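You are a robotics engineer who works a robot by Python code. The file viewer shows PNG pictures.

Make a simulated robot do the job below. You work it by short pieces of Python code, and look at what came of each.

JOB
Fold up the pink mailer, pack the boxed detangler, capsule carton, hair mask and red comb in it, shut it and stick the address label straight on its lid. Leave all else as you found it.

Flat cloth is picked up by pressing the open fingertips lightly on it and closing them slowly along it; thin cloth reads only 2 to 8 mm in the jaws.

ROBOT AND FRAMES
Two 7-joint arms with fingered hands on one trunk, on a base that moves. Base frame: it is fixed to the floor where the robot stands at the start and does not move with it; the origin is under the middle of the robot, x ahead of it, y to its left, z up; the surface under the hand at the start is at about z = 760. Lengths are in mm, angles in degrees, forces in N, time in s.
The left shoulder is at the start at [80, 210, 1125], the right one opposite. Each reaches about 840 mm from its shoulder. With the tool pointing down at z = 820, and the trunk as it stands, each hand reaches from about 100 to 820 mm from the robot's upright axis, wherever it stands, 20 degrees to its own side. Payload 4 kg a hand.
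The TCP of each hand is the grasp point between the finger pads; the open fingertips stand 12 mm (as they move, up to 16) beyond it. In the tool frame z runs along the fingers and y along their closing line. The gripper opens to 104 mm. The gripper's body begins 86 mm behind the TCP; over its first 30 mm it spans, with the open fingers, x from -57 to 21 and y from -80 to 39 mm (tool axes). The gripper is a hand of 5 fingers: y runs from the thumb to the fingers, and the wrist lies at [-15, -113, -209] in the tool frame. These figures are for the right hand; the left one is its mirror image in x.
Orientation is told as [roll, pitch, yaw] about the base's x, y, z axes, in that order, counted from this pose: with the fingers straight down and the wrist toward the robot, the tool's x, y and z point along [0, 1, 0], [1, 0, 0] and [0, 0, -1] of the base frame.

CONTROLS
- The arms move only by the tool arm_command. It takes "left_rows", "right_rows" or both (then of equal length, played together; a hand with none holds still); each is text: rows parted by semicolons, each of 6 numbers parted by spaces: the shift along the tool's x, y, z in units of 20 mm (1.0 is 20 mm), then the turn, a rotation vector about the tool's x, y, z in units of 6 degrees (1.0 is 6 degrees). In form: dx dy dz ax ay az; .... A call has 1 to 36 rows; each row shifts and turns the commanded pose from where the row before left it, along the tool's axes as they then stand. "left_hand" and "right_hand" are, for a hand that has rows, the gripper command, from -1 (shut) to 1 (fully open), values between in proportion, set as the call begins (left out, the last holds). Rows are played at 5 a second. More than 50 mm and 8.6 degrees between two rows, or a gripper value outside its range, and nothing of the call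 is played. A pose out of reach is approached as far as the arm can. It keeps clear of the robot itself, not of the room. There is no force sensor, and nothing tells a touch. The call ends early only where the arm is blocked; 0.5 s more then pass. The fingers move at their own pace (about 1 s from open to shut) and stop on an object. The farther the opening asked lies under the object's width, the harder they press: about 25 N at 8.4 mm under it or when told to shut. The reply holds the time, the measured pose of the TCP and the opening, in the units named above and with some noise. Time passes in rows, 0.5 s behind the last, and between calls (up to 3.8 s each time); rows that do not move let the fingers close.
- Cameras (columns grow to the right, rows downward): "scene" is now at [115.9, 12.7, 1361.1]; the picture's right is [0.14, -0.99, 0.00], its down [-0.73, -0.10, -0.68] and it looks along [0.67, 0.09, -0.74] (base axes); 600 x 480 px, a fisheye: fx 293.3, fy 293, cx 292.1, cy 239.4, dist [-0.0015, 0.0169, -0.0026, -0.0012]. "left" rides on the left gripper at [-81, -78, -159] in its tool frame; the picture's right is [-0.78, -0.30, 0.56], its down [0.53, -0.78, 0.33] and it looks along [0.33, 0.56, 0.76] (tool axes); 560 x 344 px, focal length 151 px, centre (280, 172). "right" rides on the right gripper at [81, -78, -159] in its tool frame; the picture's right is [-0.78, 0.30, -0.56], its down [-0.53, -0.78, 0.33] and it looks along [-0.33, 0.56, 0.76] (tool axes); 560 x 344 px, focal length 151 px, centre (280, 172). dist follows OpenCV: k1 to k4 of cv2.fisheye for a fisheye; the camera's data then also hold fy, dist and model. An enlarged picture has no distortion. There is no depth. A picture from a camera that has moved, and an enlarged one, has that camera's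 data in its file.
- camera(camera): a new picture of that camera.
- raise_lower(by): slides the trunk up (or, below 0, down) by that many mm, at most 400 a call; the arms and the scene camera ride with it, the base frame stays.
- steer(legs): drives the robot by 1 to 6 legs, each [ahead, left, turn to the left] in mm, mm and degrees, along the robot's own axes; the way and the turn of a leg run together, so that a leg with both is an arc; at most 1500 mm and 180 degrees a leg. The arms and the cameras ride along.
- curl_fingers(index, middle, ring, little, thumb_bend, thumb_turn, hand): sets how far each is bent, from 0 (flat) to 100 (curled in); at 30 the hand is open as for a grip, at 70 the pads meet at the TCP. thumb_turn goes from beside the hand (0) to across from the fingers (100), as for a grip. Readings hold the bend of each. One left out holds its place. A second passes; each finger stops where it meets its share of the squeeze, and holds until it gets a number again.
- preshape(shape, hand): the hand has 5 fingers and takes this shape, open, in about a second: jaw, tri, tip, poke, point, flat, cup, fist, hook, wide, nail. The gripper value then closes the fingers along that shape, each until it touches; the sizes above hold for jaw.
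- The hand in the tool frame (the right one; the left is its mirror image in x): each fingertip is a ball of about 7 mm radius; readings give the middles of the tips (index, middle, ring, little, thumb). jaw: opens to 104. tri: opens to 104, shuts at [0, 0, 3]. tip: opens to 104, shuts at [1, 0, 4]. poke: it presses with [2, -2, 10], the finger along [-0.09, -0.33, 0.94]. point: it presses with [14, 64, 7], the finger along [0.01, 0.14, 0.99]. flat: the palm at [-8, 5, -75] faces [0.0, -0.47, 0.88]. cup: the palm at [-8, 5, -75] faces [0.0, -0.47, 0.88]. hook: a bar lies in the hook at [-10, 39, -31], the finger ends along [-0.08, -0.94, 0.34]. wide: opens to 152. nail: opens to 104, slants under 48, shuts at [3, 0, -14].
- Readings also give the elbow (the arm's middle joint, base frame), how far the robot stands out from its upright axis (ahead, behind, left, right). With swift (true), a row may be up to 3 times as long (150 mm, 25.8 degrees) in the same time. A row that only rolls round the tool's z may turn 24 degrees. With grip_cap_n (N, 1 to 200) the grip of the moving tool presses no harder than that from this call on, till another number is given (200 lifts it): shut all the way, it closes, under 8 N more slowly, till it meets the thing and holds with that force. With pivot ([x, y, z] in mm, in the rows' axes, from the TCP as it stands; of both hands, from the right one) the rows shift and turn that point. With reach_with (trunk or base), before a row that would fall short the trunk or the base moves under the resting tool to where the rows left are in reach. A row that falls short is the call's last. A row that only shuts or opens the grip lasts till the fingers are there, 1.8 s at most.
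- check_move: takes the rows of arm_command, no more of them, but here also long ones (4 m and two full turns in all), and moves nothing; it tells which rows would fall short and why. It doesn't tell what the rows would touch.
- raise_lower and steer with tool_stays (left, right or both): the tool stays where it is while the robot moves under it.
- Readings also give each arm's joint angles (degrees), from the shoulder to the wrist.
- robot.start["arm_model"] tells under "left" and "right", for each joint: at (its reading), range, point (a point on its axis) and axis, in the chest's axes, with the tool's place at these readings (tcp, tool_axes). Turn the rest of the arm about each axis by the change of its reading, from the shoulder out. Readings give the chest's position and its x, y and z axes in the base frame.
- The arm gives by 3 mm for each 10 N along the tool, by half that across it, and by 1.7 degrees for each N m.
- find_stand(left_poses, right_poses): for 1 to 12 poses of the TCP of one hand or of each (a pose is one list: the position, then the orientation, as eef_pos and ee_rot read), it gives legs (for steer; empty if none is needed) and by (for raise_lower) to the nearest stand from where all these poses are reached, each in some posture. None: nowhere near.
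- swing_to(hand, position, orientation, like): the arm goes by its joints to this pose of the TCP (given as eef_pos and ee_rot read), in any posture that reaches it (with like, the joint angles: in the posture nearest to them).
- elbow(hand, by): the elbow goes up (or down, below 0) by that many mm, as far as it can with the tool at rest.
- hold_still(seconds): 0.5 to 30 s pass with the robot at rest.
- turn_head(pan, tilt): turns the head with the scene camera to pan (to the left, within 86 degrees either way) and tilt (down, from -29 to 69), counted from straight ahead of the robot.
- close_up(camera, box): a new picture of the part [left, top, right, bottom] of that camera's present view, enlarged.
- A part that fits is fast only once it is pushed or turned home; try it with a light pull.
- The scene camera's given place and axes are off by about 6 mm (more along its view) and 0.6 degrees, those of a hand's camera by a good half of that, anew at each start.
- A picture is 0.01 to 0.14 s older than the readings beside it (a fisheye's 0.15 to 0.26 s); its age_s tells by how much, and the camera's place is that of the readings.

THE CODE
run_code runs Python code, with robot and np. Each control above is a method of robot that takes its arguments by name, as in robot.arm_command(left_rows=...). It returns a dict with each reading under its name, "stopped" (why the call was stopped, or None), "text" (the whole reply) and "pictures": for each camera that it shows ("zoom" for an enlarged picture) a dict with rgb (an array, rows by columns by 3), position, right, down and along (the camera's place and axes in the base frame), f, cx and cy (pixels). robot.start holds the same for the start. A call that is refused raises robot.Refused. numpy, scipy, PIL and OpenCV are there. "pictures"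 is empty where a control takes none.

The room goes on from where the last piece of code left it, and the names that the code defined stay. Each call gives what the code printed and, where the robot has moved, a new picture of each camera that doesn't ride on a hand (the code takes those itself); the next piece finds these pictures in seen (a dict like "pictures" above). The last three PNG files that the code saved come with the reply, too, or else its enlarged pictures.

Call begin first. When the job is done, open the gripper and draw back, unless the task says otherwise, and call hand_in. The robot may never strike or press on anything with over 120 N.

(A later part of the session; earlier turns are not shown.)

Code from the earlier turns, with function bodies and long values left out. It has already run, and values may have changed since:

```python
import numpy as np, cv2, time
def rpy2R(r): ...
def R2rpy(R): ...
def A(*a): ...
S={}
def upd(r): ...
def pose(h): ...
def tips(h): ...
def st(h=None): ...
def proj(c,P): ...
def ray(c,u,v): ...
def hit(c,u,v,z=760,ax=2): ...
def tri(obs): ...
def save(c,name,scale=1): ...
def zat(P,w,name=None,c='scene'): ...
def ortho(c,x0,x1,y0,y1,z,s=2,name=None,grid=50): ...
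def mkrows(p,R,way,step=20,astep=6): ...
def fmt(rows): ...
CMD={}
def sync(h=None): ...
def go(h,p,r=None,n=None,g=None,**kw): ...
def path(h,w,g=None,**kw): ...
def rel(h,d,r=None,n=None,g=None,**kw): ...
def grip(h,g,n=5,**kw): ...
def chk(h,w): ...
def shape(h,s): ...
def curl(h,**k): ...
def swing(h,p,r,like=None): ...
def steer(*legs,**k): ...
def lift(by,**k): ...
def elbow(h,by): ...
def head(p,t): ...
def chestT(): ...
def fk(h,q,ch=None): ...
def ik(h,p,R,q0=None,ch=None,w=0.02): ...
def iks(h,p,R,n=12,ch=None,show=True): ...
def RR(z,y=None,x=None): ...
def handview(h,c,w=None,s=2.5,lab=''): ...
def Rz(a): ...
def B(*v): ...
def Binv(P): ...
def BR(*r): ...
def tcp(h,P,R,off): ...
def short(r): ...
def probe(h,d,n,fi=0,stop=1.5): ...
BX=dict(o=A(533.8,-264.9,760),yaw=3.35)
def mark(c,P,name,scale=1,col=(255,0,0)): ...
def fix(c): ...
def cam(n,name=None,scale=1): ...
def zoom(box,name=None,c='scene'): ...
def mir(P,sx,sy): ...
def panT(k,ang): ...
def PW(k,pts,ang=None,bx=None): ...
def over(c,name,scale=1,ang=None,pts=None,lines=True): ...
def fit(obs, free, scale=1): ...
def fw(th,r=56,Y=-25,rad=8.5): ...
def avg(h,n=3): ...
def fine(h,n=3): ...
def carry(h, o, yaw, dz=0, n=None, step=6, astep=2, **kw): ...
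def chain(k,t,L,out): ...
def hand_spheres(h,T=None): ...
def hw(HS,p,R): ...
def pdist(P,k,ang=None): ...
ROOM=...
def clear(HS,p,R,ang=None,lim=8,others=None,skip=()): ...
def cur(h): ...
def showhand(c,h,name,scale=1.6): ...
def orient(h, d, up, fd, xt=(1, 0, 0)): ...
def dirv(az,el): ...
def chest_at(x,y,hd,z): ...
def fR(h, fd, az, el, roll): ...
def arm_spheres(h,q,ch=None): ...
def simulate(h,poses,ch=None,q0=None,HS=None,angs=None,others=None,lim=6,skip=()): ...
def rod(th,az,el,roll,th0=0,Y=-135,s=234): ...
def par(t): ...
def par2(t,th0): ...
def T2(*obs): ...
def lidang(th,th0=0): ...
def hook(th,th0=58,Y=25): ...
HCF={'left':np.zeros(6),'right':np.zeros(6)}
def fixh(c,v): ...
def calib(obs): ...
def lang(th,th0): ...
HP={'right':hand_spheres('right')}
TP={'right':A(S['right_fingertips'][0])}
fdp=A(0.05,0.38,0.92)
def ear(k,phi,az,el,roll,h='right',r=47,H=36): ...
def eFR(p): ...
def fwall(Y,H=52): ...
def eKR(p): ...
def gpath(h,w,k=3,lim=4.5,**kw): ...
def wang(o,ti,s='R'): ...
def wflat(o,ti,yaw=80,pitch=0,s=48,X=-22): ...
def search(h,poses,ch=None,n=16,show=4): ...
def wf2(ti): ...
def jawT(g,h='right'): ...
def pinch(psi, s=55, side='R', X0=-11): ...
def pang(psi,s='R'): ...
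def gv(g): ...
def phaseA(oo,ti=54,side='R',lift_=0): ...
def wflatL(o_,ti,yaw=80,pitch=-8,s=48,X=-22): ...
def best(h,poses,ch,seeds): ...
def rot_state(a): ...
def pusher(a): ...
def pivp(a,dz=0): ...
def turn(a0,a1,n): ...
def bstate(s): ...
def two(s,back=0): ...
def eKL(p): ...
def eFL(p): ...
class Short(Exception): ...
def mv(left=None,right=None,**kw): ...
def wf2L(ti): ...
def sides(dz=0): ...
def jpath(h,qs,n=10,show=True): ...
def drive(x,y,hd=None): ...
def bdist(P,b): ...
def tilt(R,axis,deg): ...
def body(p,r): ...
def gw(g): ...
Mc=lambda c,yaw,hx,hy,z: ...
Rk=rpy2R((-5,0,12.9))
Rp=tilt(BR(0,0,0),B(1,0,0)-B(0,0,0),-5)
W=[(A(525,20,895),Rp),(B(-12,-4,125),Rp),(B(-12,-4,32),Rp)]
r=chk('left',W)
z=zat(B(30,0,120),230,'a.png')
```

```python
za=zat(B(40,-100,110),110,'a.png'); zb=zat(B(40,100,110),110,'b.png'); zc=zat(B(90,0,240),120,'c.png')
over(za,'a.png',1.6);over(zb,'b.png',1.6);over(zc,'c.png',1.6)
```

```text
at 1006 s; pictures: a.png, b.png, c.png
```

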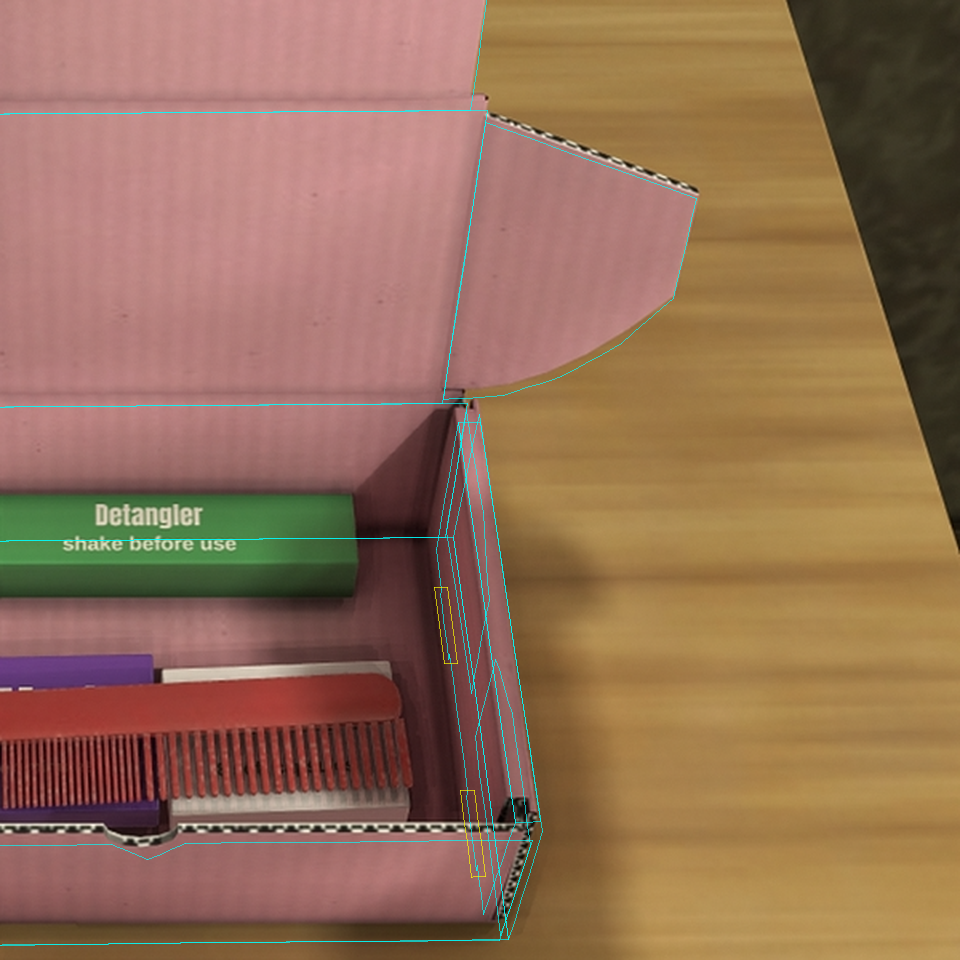

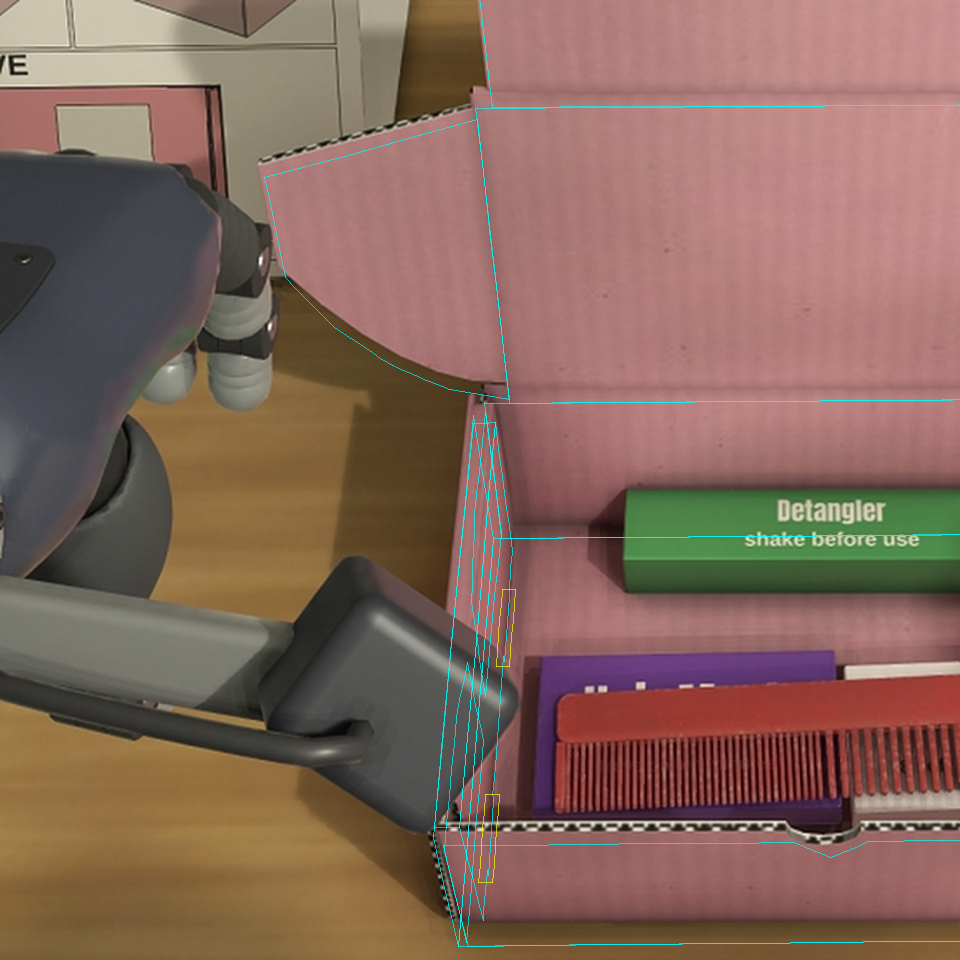

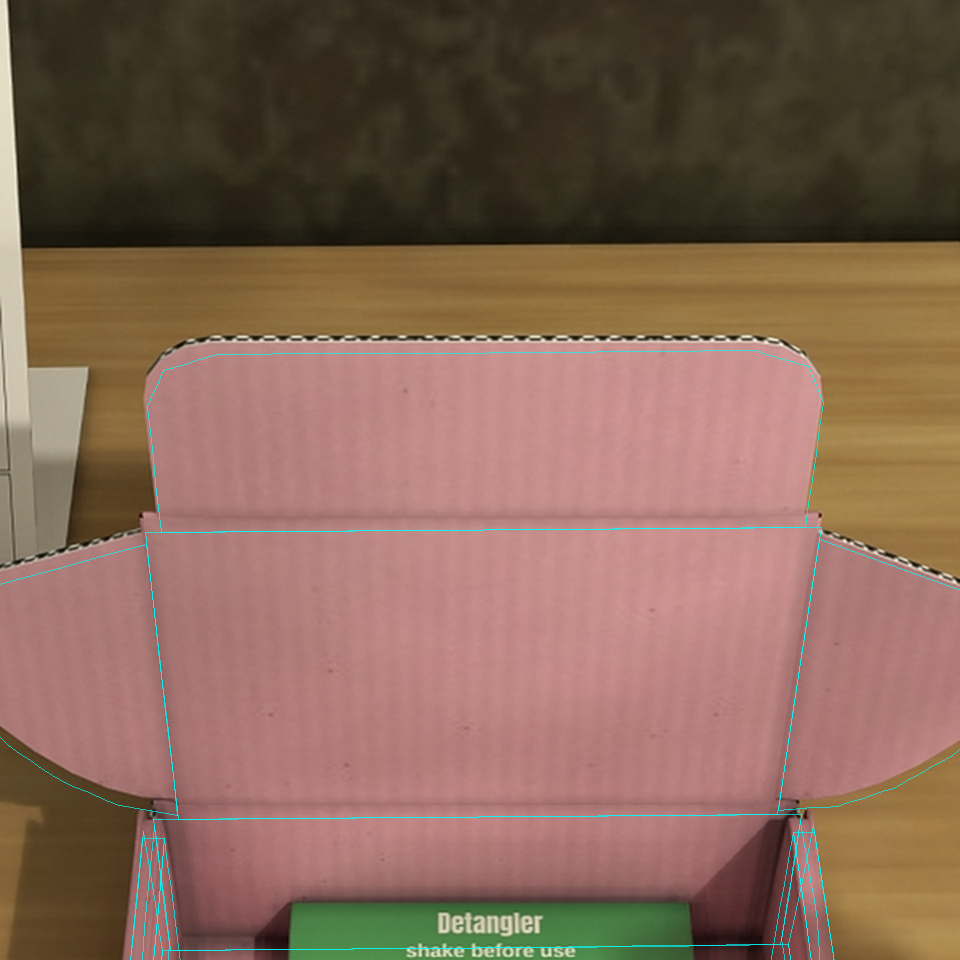

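```python
obs=[(za,'F',(-150,-113.5),(528,828)),(za,'base',(-73,-113.5),(500,918)),(za,'lid',(288,-105),(486,99)),(za,'K',(149,-113.5),(465,392)),(za,'wR',(257,-173),(698,190)),(za,'wR',(211,-173),(674,296)),
(zb,'lid',(288,105),(473,94)),(zb,'wL',(257,173),(260,161)),(zb,'wL',(211,173),(285,275)),(zb,'K',(149,113.5),(482,387)),(zb,'F',(-150,0),(823,825)),(zb,'base',(-73,113.5),(456,920))]
fit(obs,['x','y','yaw','K','F','wL','wR'],1.6)
def flap(s,al,az=85,el=-55,roll=0,r=55,fx=236,off=8.5,ang=None):
    h='right' if s=='R' else 'left';sy=-1 if s=='R' else 1
    P=PW('w'+s,[(fx,sy*(105+r),-off)],{**(ang or {}),'w'+s:al})[0]
    R=fR(h,fdp*(A(-1,1,1) if h=='left' else 1),BX['yaw']-sy*az,el,roll)
    return P-R@TP[h],R
def tuckgrip(Y,d=22,t=None):
    a={'T':t} if t is not None else None
    p=PW('T',[(288+d,Y,0)],a)[0];zz=p-PW('T',[(288+d+10,Y,0)],a)[0];yy=p-PW('T',[(288+d,Y,10)],a)[0]
    zz/=10;yy/=10;return p,np.c_[np.cross(yy,zz),yy,zz]
pg,Rg=tuckgrip(10);print(pg.round(),R2rpy(Rg).round())
HL30=hand_spheres('left',jawT(30,'left'));HL0=hand_spheres('left',jawT(3,'left'))
simulate('left',[(pg+A(0,0,80),Rg),(pg,Rg)],q0=A(S['left_joint angles']),HS=HL30,lim=12)
als=[-15,0,20,40,60,80,100]
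for az,el in ((85,-55),(70,-50)):
  print(az,el); simulate('right',[flap('R',a,az,el) for a in als],q0=A(S['right_joint angles']),HS=HP['right'],angs=[{'wR':max(a,7)} for a in als],others=hw(HL0,pg,Rg),lim=15)
```

```text
{'x': 544.8, 'y': -203.5, 'yaw': 2.9, 'K': 85.8, 'F': 87.0, 'wL': 1.3, 'wR': 8.4} res [0.8 2.8 0.7 0.6 1.9 1.8 0.9 2.9 2.1 1.1 0.7 2.9]
[ 634. -189.  998.] [-0.  4.  3.]
0 e0 mg16 [-24, 57, -4, 73, -11, -99, 22] elb [ 338.  -82. 1087.] wr [ 534. -179. 1294.] [] []
1 e0 mg26 [-24, 47, -4, 72, -11, -89, 25] elb [ 307.  -69. 1049.] wr [ 534. -179. 1214.] [] []
85 -55
0 e0 mg18 [22, 62, -13, 20, 61, -91, -104] elb [ 377. -504. 1111.] wr [ 669. -573. 1089.] [] []
1 e0 mg21 [24, 58, -14, 28, 60, -94, -102] elb [ 363. -508. 1093.] wr [ 655. -578. 1090.] ['wR-idx1 5'] []
2 e0 mg18 [25, 53, -14, 38, 60, -97, -98] elb [ 344. -509. 1071.] wr [ 636. -578. 1091.] ['wR-idx1 0'] []
3 e0 mg17 [26, 48, -14, 46, 60, -98, -95] elb [ 327. -506. 1053.] wr [ 617. -572. 1093.] ['wR-idxT 1'] []
4 e0 mg16 [27, 45, -14, 53, 60, -99, -92] elb [ 313. -500. 1039.] wr [ 602. -560. 1094.] ['wR-idxT 1'] []
5 e0 mg16 [26, 42, -14, 58, 60, -99, -89] elb [ 303. -493. 1029.] wr [ 592. -544. 1095.] ['wR-idxT 1'] []
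6 e0 mg17 [24, 40, -14, 61, 60, -98, -87] elb [ 299. -486. 1024.] wr [ 588. -525. 1095.] ['wR-idxT 1'] []
70 -50
0 e0 mg29 [28, 46, -14, 45, 64, -86, -89] elb [ 317. -507. 1045.] wr [ 608. -581. 1069.] ['wR-thumbT 13', 'wR-idx1 15'] []
1 e0 mg27 [29, 44, -14, 50, 64, -88, -88] elb [ 306. -508. 1036.] wr [ 594. -585. 1070.] ['wR-idx1 2', 'wR-thumbT 13'] []
2 e0 mg25 [31, 40, -14, 56, 63, -90, -86] elb [ 289. -505. 1024.] wr [ 575. -586. 1072.] ['wR-idx1 -2'] []
3 e0 mg24 [32, 36, -14, 63, 63, -91, -84] elb [ 273. -500. 1013.] wr [ 556. -580. 1073.] ['wR-idxT 1'] []
4 e0 mg23 [32, 33, -15, 68, 62, -92, -82] elb [ 259. -493. 1003.] wr [ 541. -568. 1074.] ['wR-idxT 1'] []
5 e0 mg24 [32, 30, -15, 72, 62, -91, -80] elb [ 249. -485.  997.] wr [ 531. -551. 1075.] ['wR-idxT 1'] []
6 e0 mg25 [30, 28, -16, 75, 61, -90, -78] elb [ 243. -479.  993.] wr [ 527. -533. 1075.] ['wR-idxT 1'] []
at 1006 s; pictures: none, as the robot has not moved
```

```python
shape('right','point')
p0,R0_=flap('R',-12,75,-52)
out=Rz(BX['yaw'])@A(0,-55,0)
wr=[(p0+out+A(-60,0,60),R0_),(p0+out,R0_)]
wl=[(A(480,-120,1100),(0,0,3)),(pg+A(4,0,88),Rg)]
chk('right',wr);chk('left',wl)
path('left',wl,g=gv(36),step=25); path('right',wr,step=25); fine('left'); fine('right'); st()
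cl=fixh(cam('left'),HCF['left']); over(cl,'a.png',2)
cr=cam('right'); over(cr,'b.png',2)
```

```text
every row is in reach
right fingertips at the last pose, as now bent (base frame): [[661.0, -407.0, 926.0], [661.0, -494.0, 958.0], [676.0, -502.0, 964.0], [688.0, -506.0, 967.0], [647.0, -443.0, 942.0]]
every row is in reach
left fingertips at the last pose, as now bent (base frame): [[671.0, -192.0, 1079.0], [671.0, -175.0, 1080.0], [671.0, -159.0, 1083.0], [673.0, -144.0, 1095.0], [602.0, -190.0, 1085.0]]
left [636.6, -187.4, 1085.8] [0.0, 3.6, 2.6] err [-1.7  1.5 -0.1] aerr [-0.   0.  -0.3] gap 36.3
right [660.2, -470.3, 905.3] [-2.3, -15.2, 76.7] err [-0.2  2.3 -0.8] aerr [-0.4  0.1 -0.1] gap 95.9
left [637.7, -188.3, 1086.3] [-0.2, 3.7, 3.1] err [-0.6  0.6  0.4] aerr [-0.2  0.1  0.2] gap 36.3
right [658.6, -473.5, 907.1] [-2.3, -15.8, 76.7] err [-1.8 -0.9  1. ] aerr [ 0.2 -0.  -0.1] gap 95.9
left [637.7, -188.5, 1086.1] [-0.1, 3.7, 3.1] gap 36.3 q [-43.4, 62.2, 29.4, 73.0, -37.1, -93.7, 6.2] elb [303.7, -173.6, 1110.1]
right [658.6, -473.5, 907.1] [-2.3, -15.8, 76.7] gap 95.9 q [32.0, 56.0, -17.0, 31.2, 66.7, -91.3, -98.7] elb [343.2, -535.5, 1083.4]
t 1020.0 stopped None base [45.8, -208.4, 2.9] chest [47.9, -212.5, 1264.7]
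at 1020 s; pictures: scene, a.png, b.png
```

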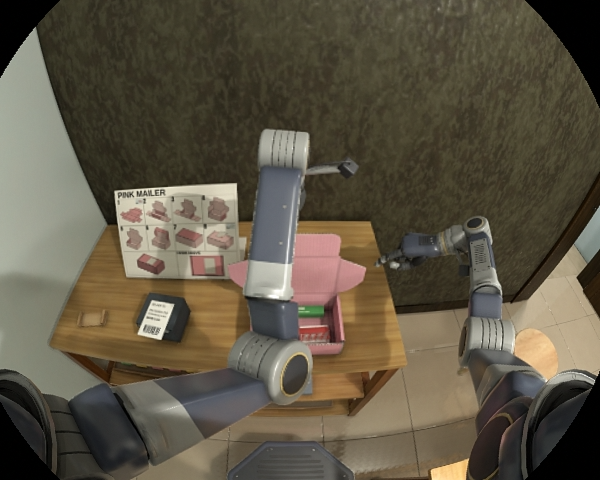

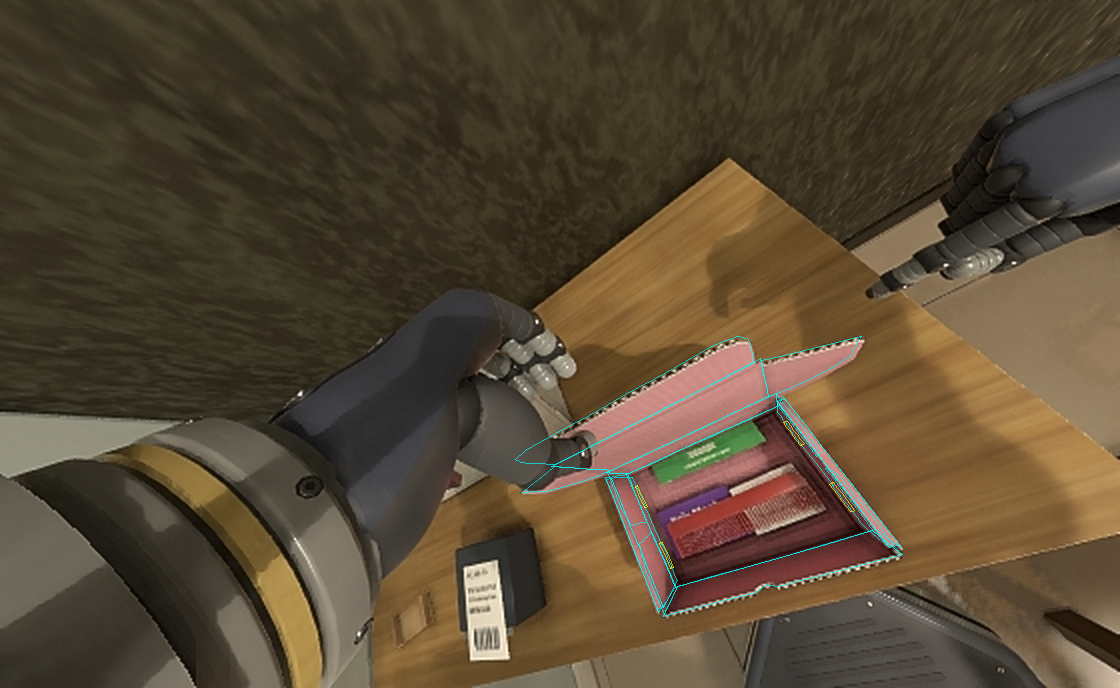

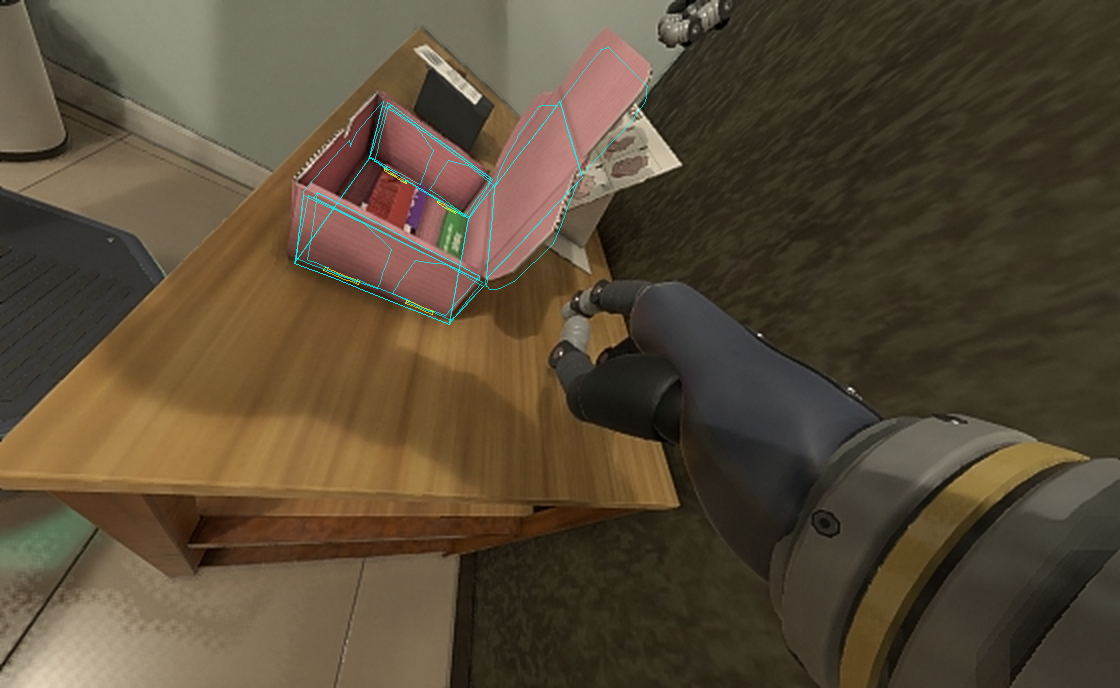

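```python
go('left',pg,Rg,step=15); grip('left',-1,n=6,grip_cap_n=20)
go('right',p0,R0_,step=12)
path('right',[flap('R',a,75,-52) for a in range(-5,46,10)],step=12)
cl=fixh(cam('left'),HCF['left']); over(cl,'a.png',2,ang={'wR':45},pts=tips('right')[:1])
z=zat(B(60,-130,140),130); over(z,'b.png',1.3,ang={'wR':45},pts=tips('right')[:1])
```

```text
left [634.4, -189.2, 998.1] [-0.1, 3.7, 3.1] err [ 0.1 -0.3  0.2] aerr [-0.1  0.1  0.2] gap 36.3
left [634.4, -189.1, 998.0] [-0.1, 3.7, 3.1] err [ 0.1 -0.2  0.1] aerr [-0.1  0.1  0.2] gap 0.0
right [656.8, -417.9, 909.7] [-2.1, -15.6, 76.6] err [-0.8 -0.2  3.6] aerr [ 0.1  0.2 -0.1] gap 95.9
right [603.4, -415.7, 913.3] [-2.1, -15.7, 76.3] err [-1.4 -2.4  3.3] aerr [ 0.2  0.2 -0.4] gap 95.9
at 1028 s; pictures: scene, a.png, b.png
```

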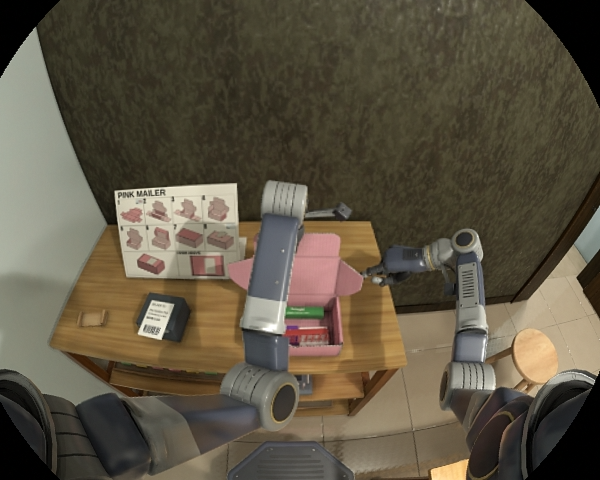

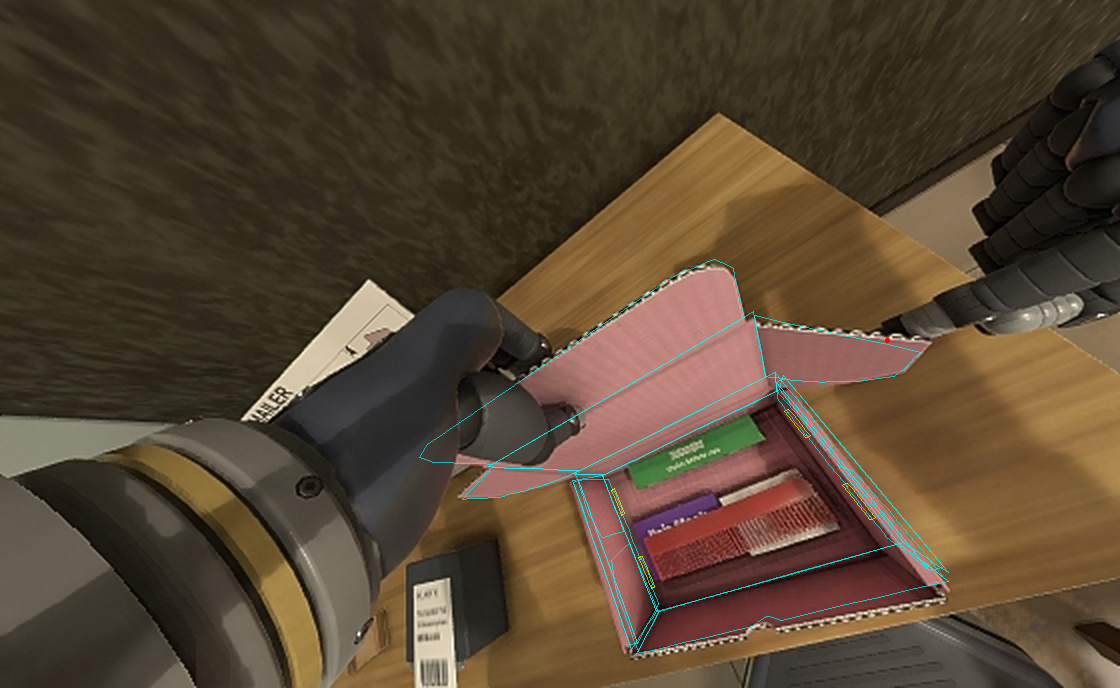

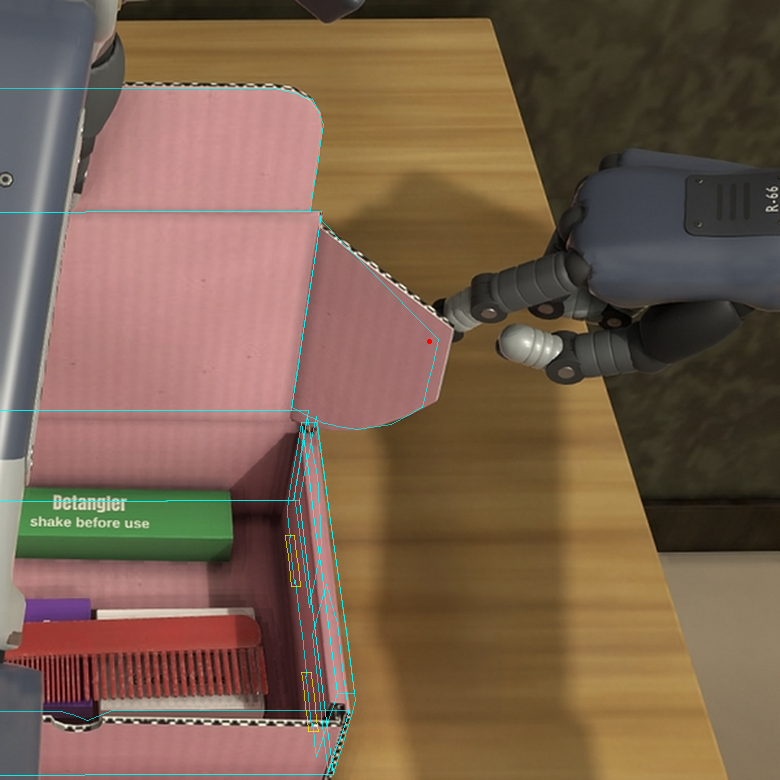

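```python
path('right',[flap('R',a,75,-52,r=52) for a in range(55,86,10)],step=12)
cl=fixh(cam('left'),HCF['left']); over(cl,'a.png',2,ang={'wR':85},pts=tips('right')[:1])
z=zat(B(60,-100,120),140); over(z,'b.png',1.3,ang={'wR':85},pts=tips('right')[:1])
```

```text
right [585.0, -382.7, 915.3] [-2.2, -15.8, 76.6] err [-0.  -0.3  4. ] aerr [ 0.2  0.1 -0.2] gap 95.9
at 1029 s; pictures: scene, a.png, b.png
```

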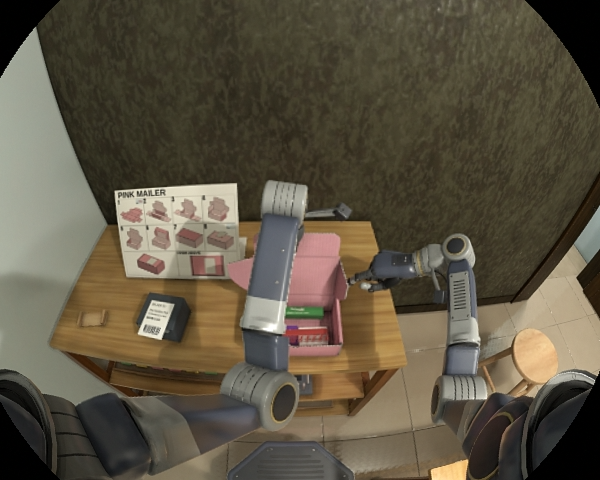

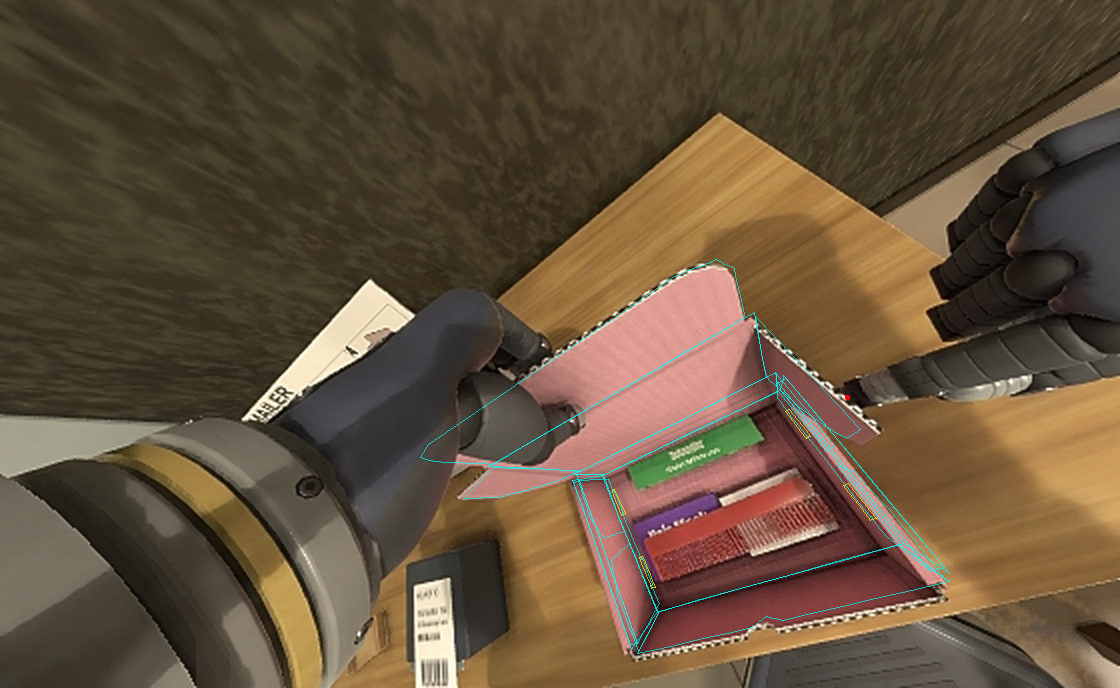

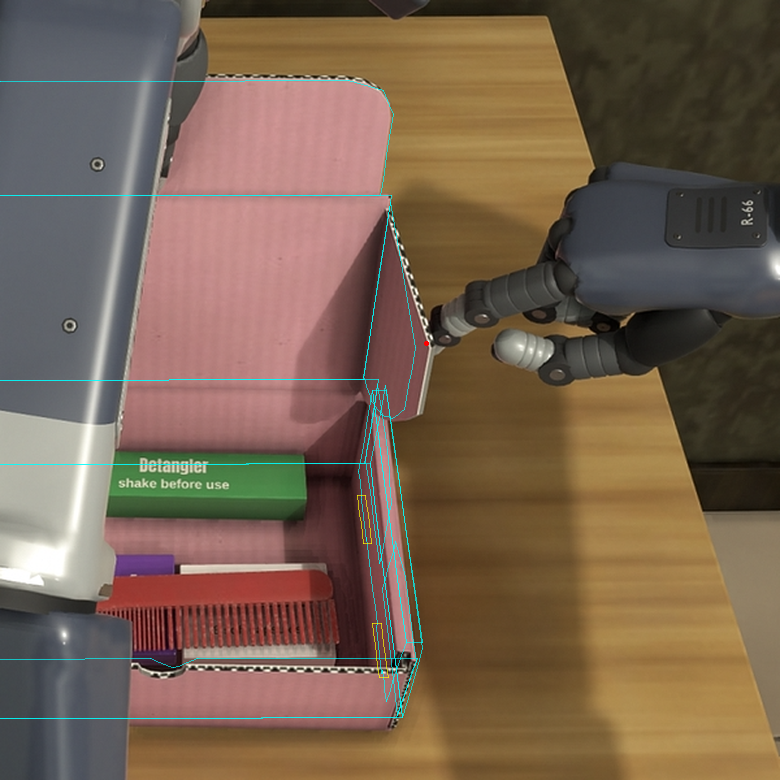

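```python
path('right',[flap('R',a,75,-52,r=52) for a in (95,104,112)],step=12)
z1=zat(B(60,-100,120),140); over(z1,'a.png',1.3,ang={'wR':103},pts=tips('right')[:1])
path('right',[flap('R',a,75,-52,r=52) for a in (100,85,70,55)],step=12)
rel('right',(0,-30,0))
z2=zat(B(60,-100,120),140); over(z2,'b.png',1.3,ang={'wR':75})
```

```text
right [583.7, -357.6, 913.7] [-2.2, -15.8, 76.7] err [0.3 0.2 2.4] aerr [ 0.2  0.1 -0.1] gap 0.2
right [599.4, -405.0, 911.3] [-2.2, -15.8, 76.7] err [-0.1  0.4  1. ] aerr [ 0.2  0.1 -0.1] gap 0.2
right [599.4, -436.8, 911.9] [-2.2, -15.9, 76.7] err [-0.1 -1.4  1.6] aerr [ 0.3  0.1 -0.1] gap 0.2
at 1033 s; pictures: scene, a.png, b.png
```

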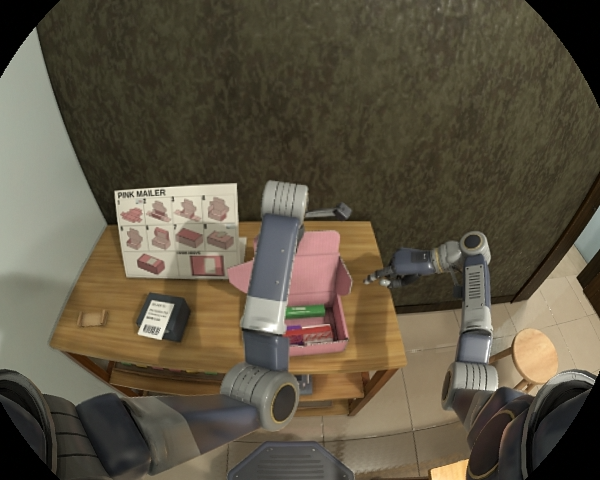

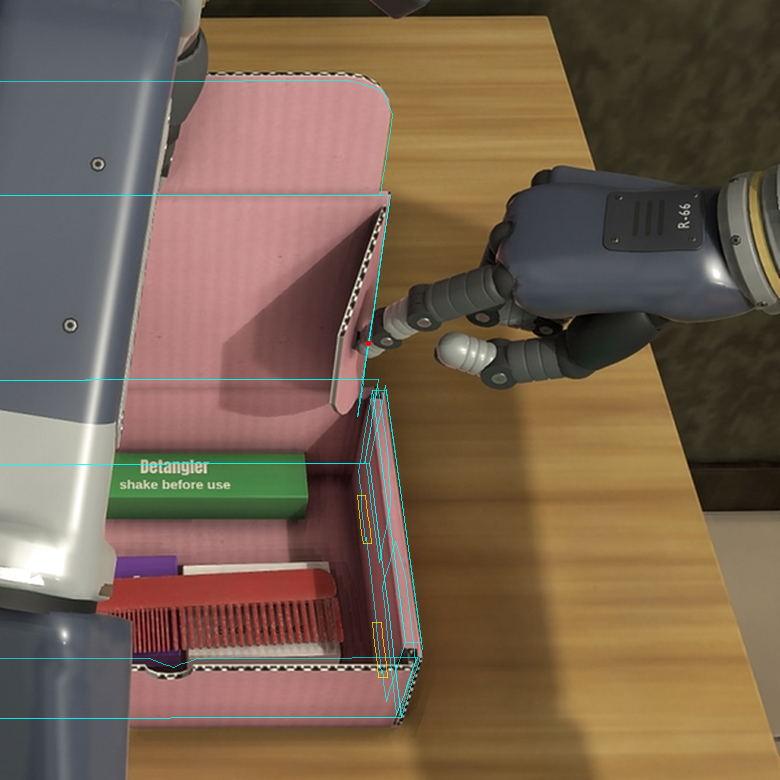

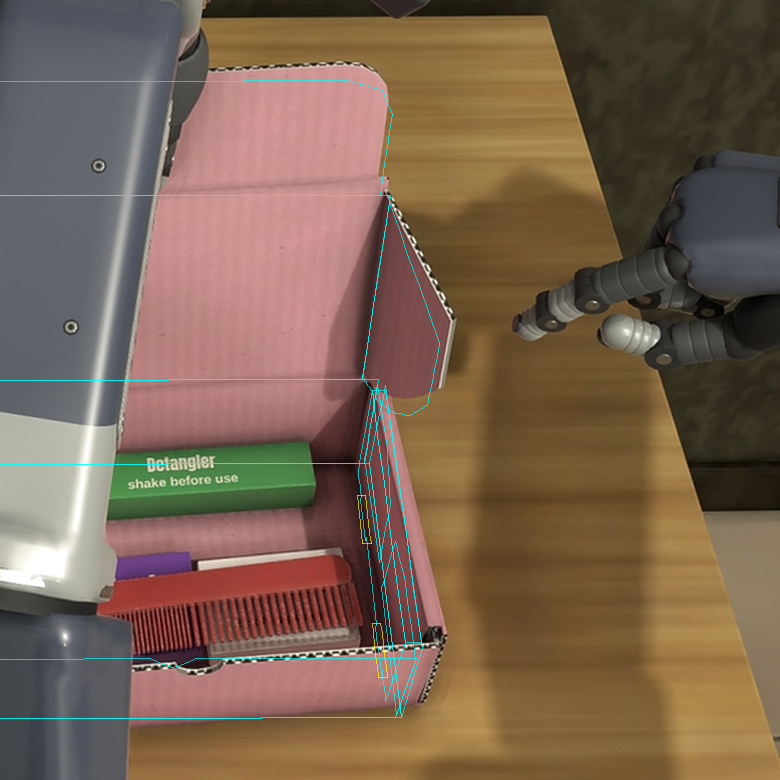

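```python
grip('left',gv(36),n=4); go('left',pg+A(4,0,88),Rg,step=20)
path('left',[(A(500,-80,1100),(0,0,0)),(A(480,60,1050),(0,-15,-40))],step=25)
z=zat(B(30,0,120),190); over(z,'a.png',1.7,ang={'wR':75})
```

```text
left [634.8, -191.3, 996.7] [0.1, 3.5, 3.2] err [ 0.5 -2.4 -1.2] aerr [ 0.1 -0.1  0.2] gap 35.9
left [639.2, -189.8, 1084.1] [0.1, 3.5, 3.2] err [ 0.9 -0.9 -1.8] aerr [ 0.1 -0.1  0.2] gap 35.9
left [479.9, 59.3, 1050.1] [-0.1, -15.2, -39.5] err [-0.1 -0.7  0.1] aerr [-0.2 -0.1  0.5] gap 35.9
at 1040 s; pictures: scene, a.png
```

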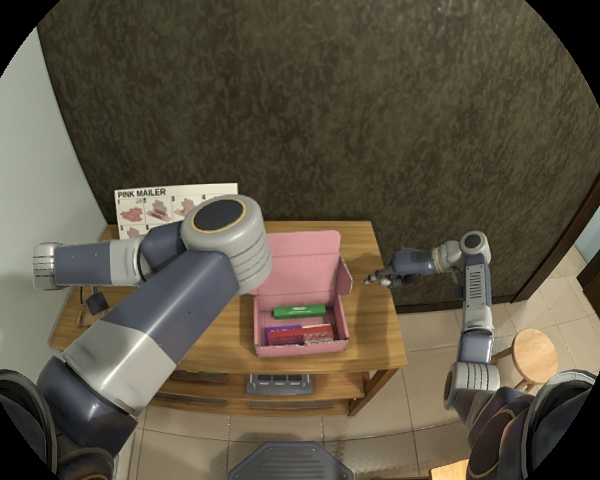

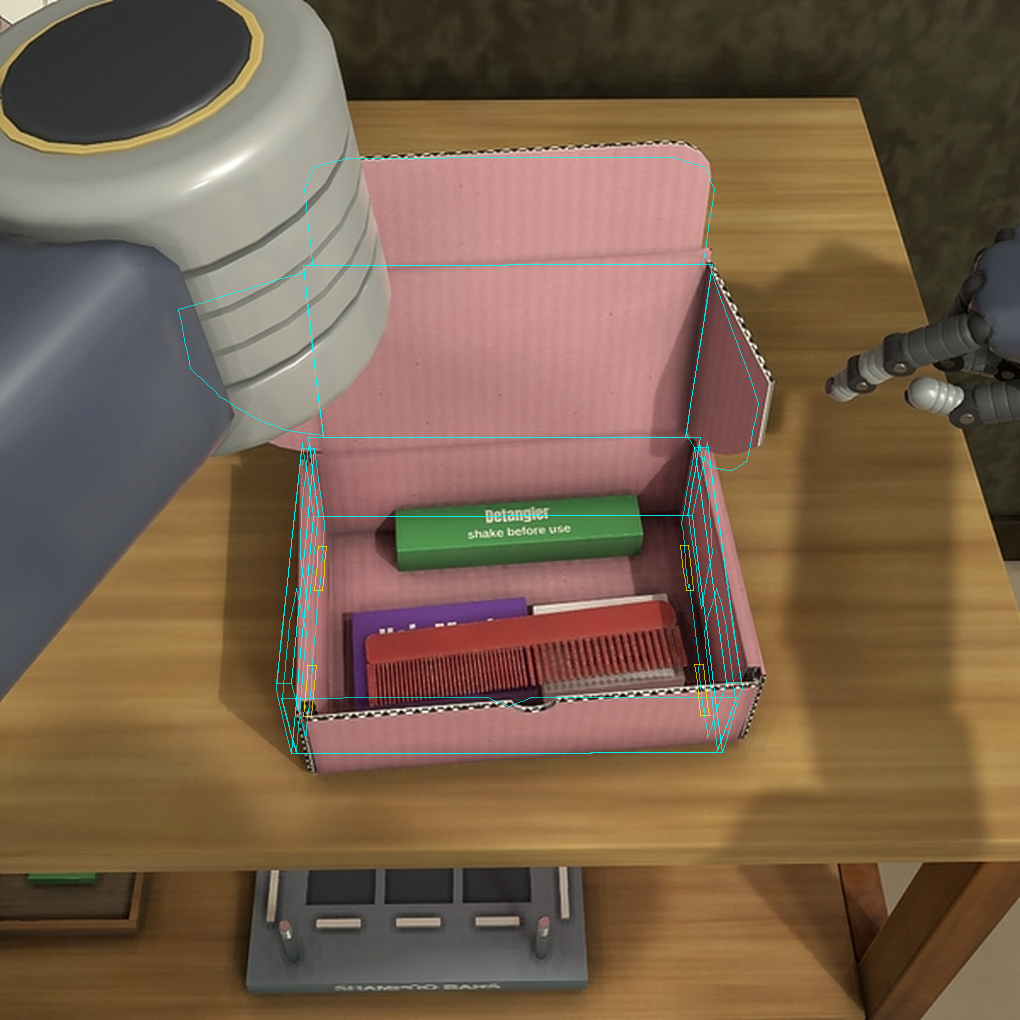

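```python
obs=[(z,'F',(-150,-113.5),(755,686)),(z,'base',(-73,-113.5),(738,739)),(z,'lid',(288,-105),(710,252)),(z,'K',(149,-113.5),(701,438)),(z,'wR',(257,-173),(772,380)),(z,'wR',(211,-173),(762,444)),
(z,'F',(-150,113.5),(304,716)),(z,'base',(-73,113.5),(316,772)),(z,'F',(-150,0),(532,701))]
fit(obs,['x','y','yaw','K','F','wR'],1.7)
st()
shape('left','point')
pg,Rg=tuckgrip(10);print(pg.round(),R2rpy(Rg).round())
HR0=hand_spheres('right',jawT(3,'right'))
als=[-15,0,20,40,60,80,100,112]
W=[flap('L',a,75,-52) for a in als]
o=search('left',W)
simulate('left',[CMD['left']]+W,q0=A(S['left_joint angles']),HS=HP['left'],angs=[{}]+[{'wL':max(a,1)} for a in als],others=hw(HR0,pg,Rg),lim=15)
```

```text
{'x': 542.0, 'y': -209.9, 'yaw': 6.7, 'K': 84.3, 'F': 88.0, 'wR': 71.1} res [1.1 3.1 0.2 5.4 1.7 0.2 0.5 0.6 0.1]
left [479.9, 59.3, 1050.1] [-0.1, -15.2, -39.5] gap 35.9 q [-23.9, 89.3, 98.6, 112.4, -44.7, -115.8, -124.3] elb [384.0, -121.4, 1263.4]
right [598.0, -435.4, 912.7] [-2.3, -15.7, 76.8] gap 0.2 q [36.7, 40.1, -20.1, 60.2, 66.1, -95.5, -86.6] elb [280.9, -524.6, 1020.4]
t 1040.2 stopped None base [45.8, -208.4, 2.9] chest [48.0, -210.1, 1263.4]
[ 636. -189.  997.] [0. 5. 7.]
  mg 48 [46, 60, -77, 53, -69, 62, 98] elb [ 269.  209. 1110.] [ 222.  224. 1092.]
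  mg 28 [31, 44, -27, 53, -110, 82, 98] elb [ 273.  118. 1037.] [212.  85. 992.]
  mg 24 [24, 43, -14, 53, 61, -86, -84] elb [ 280.   93. 1030.] [216.  59. 987.]
  mg 23 [24, 43, -12, 53, 60, -87, -84] elb [ 281.   91. 1030.] [217.  56. 987.]
0 e0 mg2 [-23, 92, 101, 111, -48, -113, -126] elb [ 390. -117. 1279.] wr [ 364.  177. 1223.] [] []
1 e0 mg21 [-9, 75, 108, 53, -42, -94, -126] elb [ 402.  -49. 1193.] wr [ 566.  175. 1076.] ['wL-idx1 9', 'wL-thumbT 11'] []
2 e0 mg19 [-11, 75, 108, 58, -42, -96, -128] elb [ 401.  -56. 1193.] wr [ 551.  177. 1078.] ['wL-idx1 -4', 'wL-thumbT 14'] []
3 e0 mg16 [-13, 75, 109, 64, -41, -99, -130] elb [ 398.  -69. 1194.] wr [ 532.  175. 1080.] ['wL-idx1 -1'] []
4 e0 mg14 [-17, 76, 109, 69, -41, -101, -133] elb [ 394.  -85. 1196.] wr [ 515.  166. 1081.] ['wL-idxT 0'] []
5 e0 mg14 [-20, 76, 111, 74, -40, -101, -134] elb [ 388. -102. 1198.] wr [ 503.  151. 1083.] ['wL-idxT 0'] []
6 e0 mg14 [-24, 76, 112, 78, -40, -101, -134] elb [ 382. -119. 1200.] wr [ 495.  134. 1084.] ['wL-idxT 0'] []
7 e0 mg15 [-27, 77, 113, 80, -39, -100, -134] elb [ 375. -134. 1204.] wr [ 495.  114. 1084.] ['wL-idxT 1'] []
8 e0 mg17 [-29, 77, 113, 80, -39, -98, -133] elb [ 372. -142. 1206.] wr [ 497.  103. 1084.] ['wL-idxT 1'] []
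at 1042 s; pictures: scene
```

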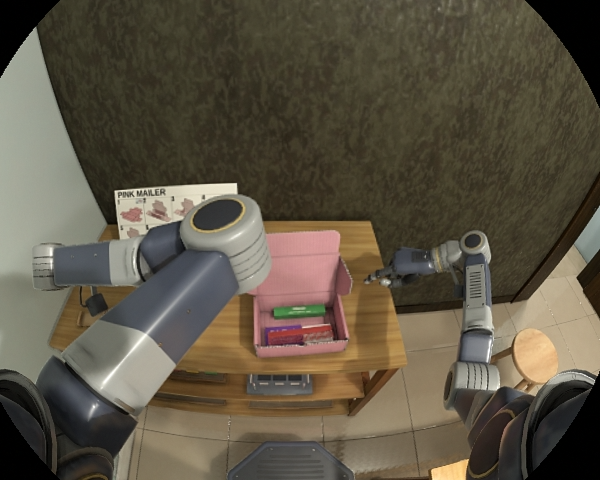

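```python
p0,R0_=flap('L',-14,75,-52)
outL=Rz(BX['yaw'])@A(0,55,0)
pa=p0+outL+A(-50,0,60); print(pa.round(),R2rpy(R0_).round())
print(clear(HP['left'],pa,R0_,None,60),clear(HP['left'],p0+outL,R0_,None,60))
chk('left',[(pa,R0_)]); go('left',pa,R0_,step=25); st('left')
elbow('left',-200); sync('left')
```

```text
[567.  75. 965.] [  2. -16. -67.]
['wL-idxT 56'] ['wL-idxT 37']
every row is in reach
left fingertips at the last pose, as now bent (base frame): [[578.0, 10.0, 984.0], [565.0, 97.0, 1013.0], [577.0, 107.0, 1017.0], [588.0, 113.0, 1023.0], [557.0, 43.0, 999.0]]
left [566.9, 76.6, 963.2] [2.1, -15.7, -66.8] err [ 0.1  1.9 -1.9] aerr [-0.2  0.2  0.3] gap 0.0
left [566.9, 76.6, 963.2] [2.1, -15.7, -66.8] gap 0.0 q [-6.9, 84.0, 109.5, 70.0, -52.4, -106.4, -135.6] elb [413.8, -34.8, 1238.0]
t 1043.3 stopped None base [45.8, -208.4, 2.9] chest [49.3, -210.6, 1265.0]
  >> left hand out of reach, approached as far as the arm can: row 1
left [565.3, 75.0, 963.4] [2.2, -15.5, -66.6] gap 0.0 q [-9.4, 69.8, 89.5, 69.9, -27.5, -115.3, -123.9] elb [391.5, -47.2, 1159.7]
t 1044.3 stopped None base [45.8, -208.4, 2.9] chest [49.0, -210.8, 1266.3]
at 1044 s; pictures: scene
```

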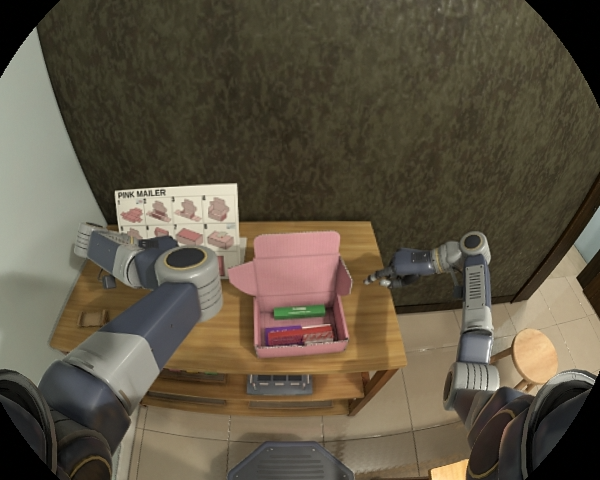

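```python
w=[(A(590,130,1030),(0,-50,-25))]
print(clear(HP['left'],w[0][0],rpy2R(w[0][1]),None,100))
chk('left',w); path('left',w,step=25); st('left')
elbow('left',-250); sync('left')
```

```text
[]
every row is in reach
left fingertips at the last pose, as now bent (base frame): [[621.0, 99.0, 1079.0], [551.0, 159.0, 1062.0], [553.0, 175.0, 1063.0], [554.0, 187.0, 1066.0], [582.0, 113.0, 1072.0]]
left [591.4, 128.8, 1030.4] [-0.3, -49.9, -25.1] err [ 1.4 -1.2  0.4] aerr [-0.1  0.2 -0.3] gap 0.0
left [591.4, 128.8, 1030.4] [-0.3, -49.9, -25.1] gap 0.0 q [-5.6, 77.5, 117.0, 87.4, -2.7, -111.8, -120.4] elb [408.9, -28.7, 1209.3]
t 1047.1 stopped None base [45.8, -208.4, 2.9] chest [48.9, -210.8, 1266.4]
left [591.7, 128.8, 1031.0] [0.0, -50.0, -24.9] gap 0.0 q [20.0, 19.9, 23.7, 87.8, 74.0, -74.2, -72.5] elb [197.5, 31.6, 975.8]
t 1049.7 stopped None base [45.8, -208.4, 2.9] chest [47.7, -209.1, 1264.6]
at 1050 s; pictures: scene
```

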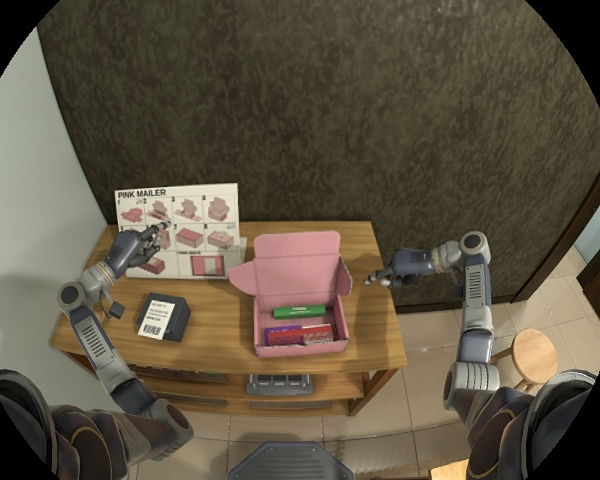

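```python
path('right',[(A(590,-440,1010),(0,-15,45))],step=25)
shape('right','jaw')
pg,Rg=tuckgrip(-5)
wr=[(A(580,-380,1095),(0,0,15)),(pg+A(6,0,88),Rg)]
wl=[(pa,R0_),(p0+outL,R0_)]
chk('right',wr);chk('left',wl)
path('right',wr,g=gv(36),step=25); path('left',wl,step=25); fine('left'); fine('right'); st()
cl=fixh(cam('left'),HCF['left']); over(cl,'a.png',2)
cr=cam('right'); over(cr,'b.png',2)
```

```text
right [590.4, -439.4, 1012.1] [0.2, -15.1, 45.0] err [0.4 0.6 2.1] aerr [0.2 0.1 0.1] gap 0.2
every row is in reach
right fingertips at the last pose, as now bent (base frame): [[700.0, -192.0, 1082.0], [701.0, -209.0, 1080.0], [702.0, -225.0, 1084.0], [700.0, -241.0, 1100.0], [587.0, -211.0, 1091.0]]
every row is in reach
left fingertips at the last pose, as now bent (base frame): [[626.0, 13.0, 922.0], [614.0, 98.0, 959.0], [626.0, 108.0, 963.0], [637.0, 114.0, 969.0], [607.0, 46.0, 939.0]]
right [643.7, -204.7, 1087.5] [0.3, 4.8, 6.6] err [-0.4 -1.   2.1] aerr [ 0.3 -0.2 -0.1] gap 35.1
left [615.5, 74.9, 905.2] [2.3, -15.6, -67.2] err [-1.3  0.2  0.1] aerr [-0.   0.  -0.1] gap 0.0
left [617.2, 74.8, 905.6] [2.3, -15.6, -67.2] err [0.4 0.1 0.5] aerr [-0.   0.  -0.1] gap 0.0
right [643.8, -203.8, 1086.2] [0.2, 4.9, 6.5] err [-0.3 -0.1  0.8] aerr [ 0.2 -0.1 -0.2] gap 35.1
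left [617.0, 74.7, 905.4] [2.3, -15.6, -67.2] gap 0.0 q [22.5, 45.1, 3.6, 48.7, 50.3, -94.6, -91.9] elb [290.6, 88.2, 1040.3]
right [643.8, -203.8, 1086.2] [0.2, 4.9, 6.5] gap 35.1 q [-3.8, 61.7, -29.2, 74.9, 14.2, -100.7, 28.9] elb [392.9, -395.3, 1105.1]
t 1065.6 stopped None base [45.8, -208.4, 2.9] chest [49.8, -208.5, 1265.3]
at 1066 s; pictures: scene, a.png, b.png
```

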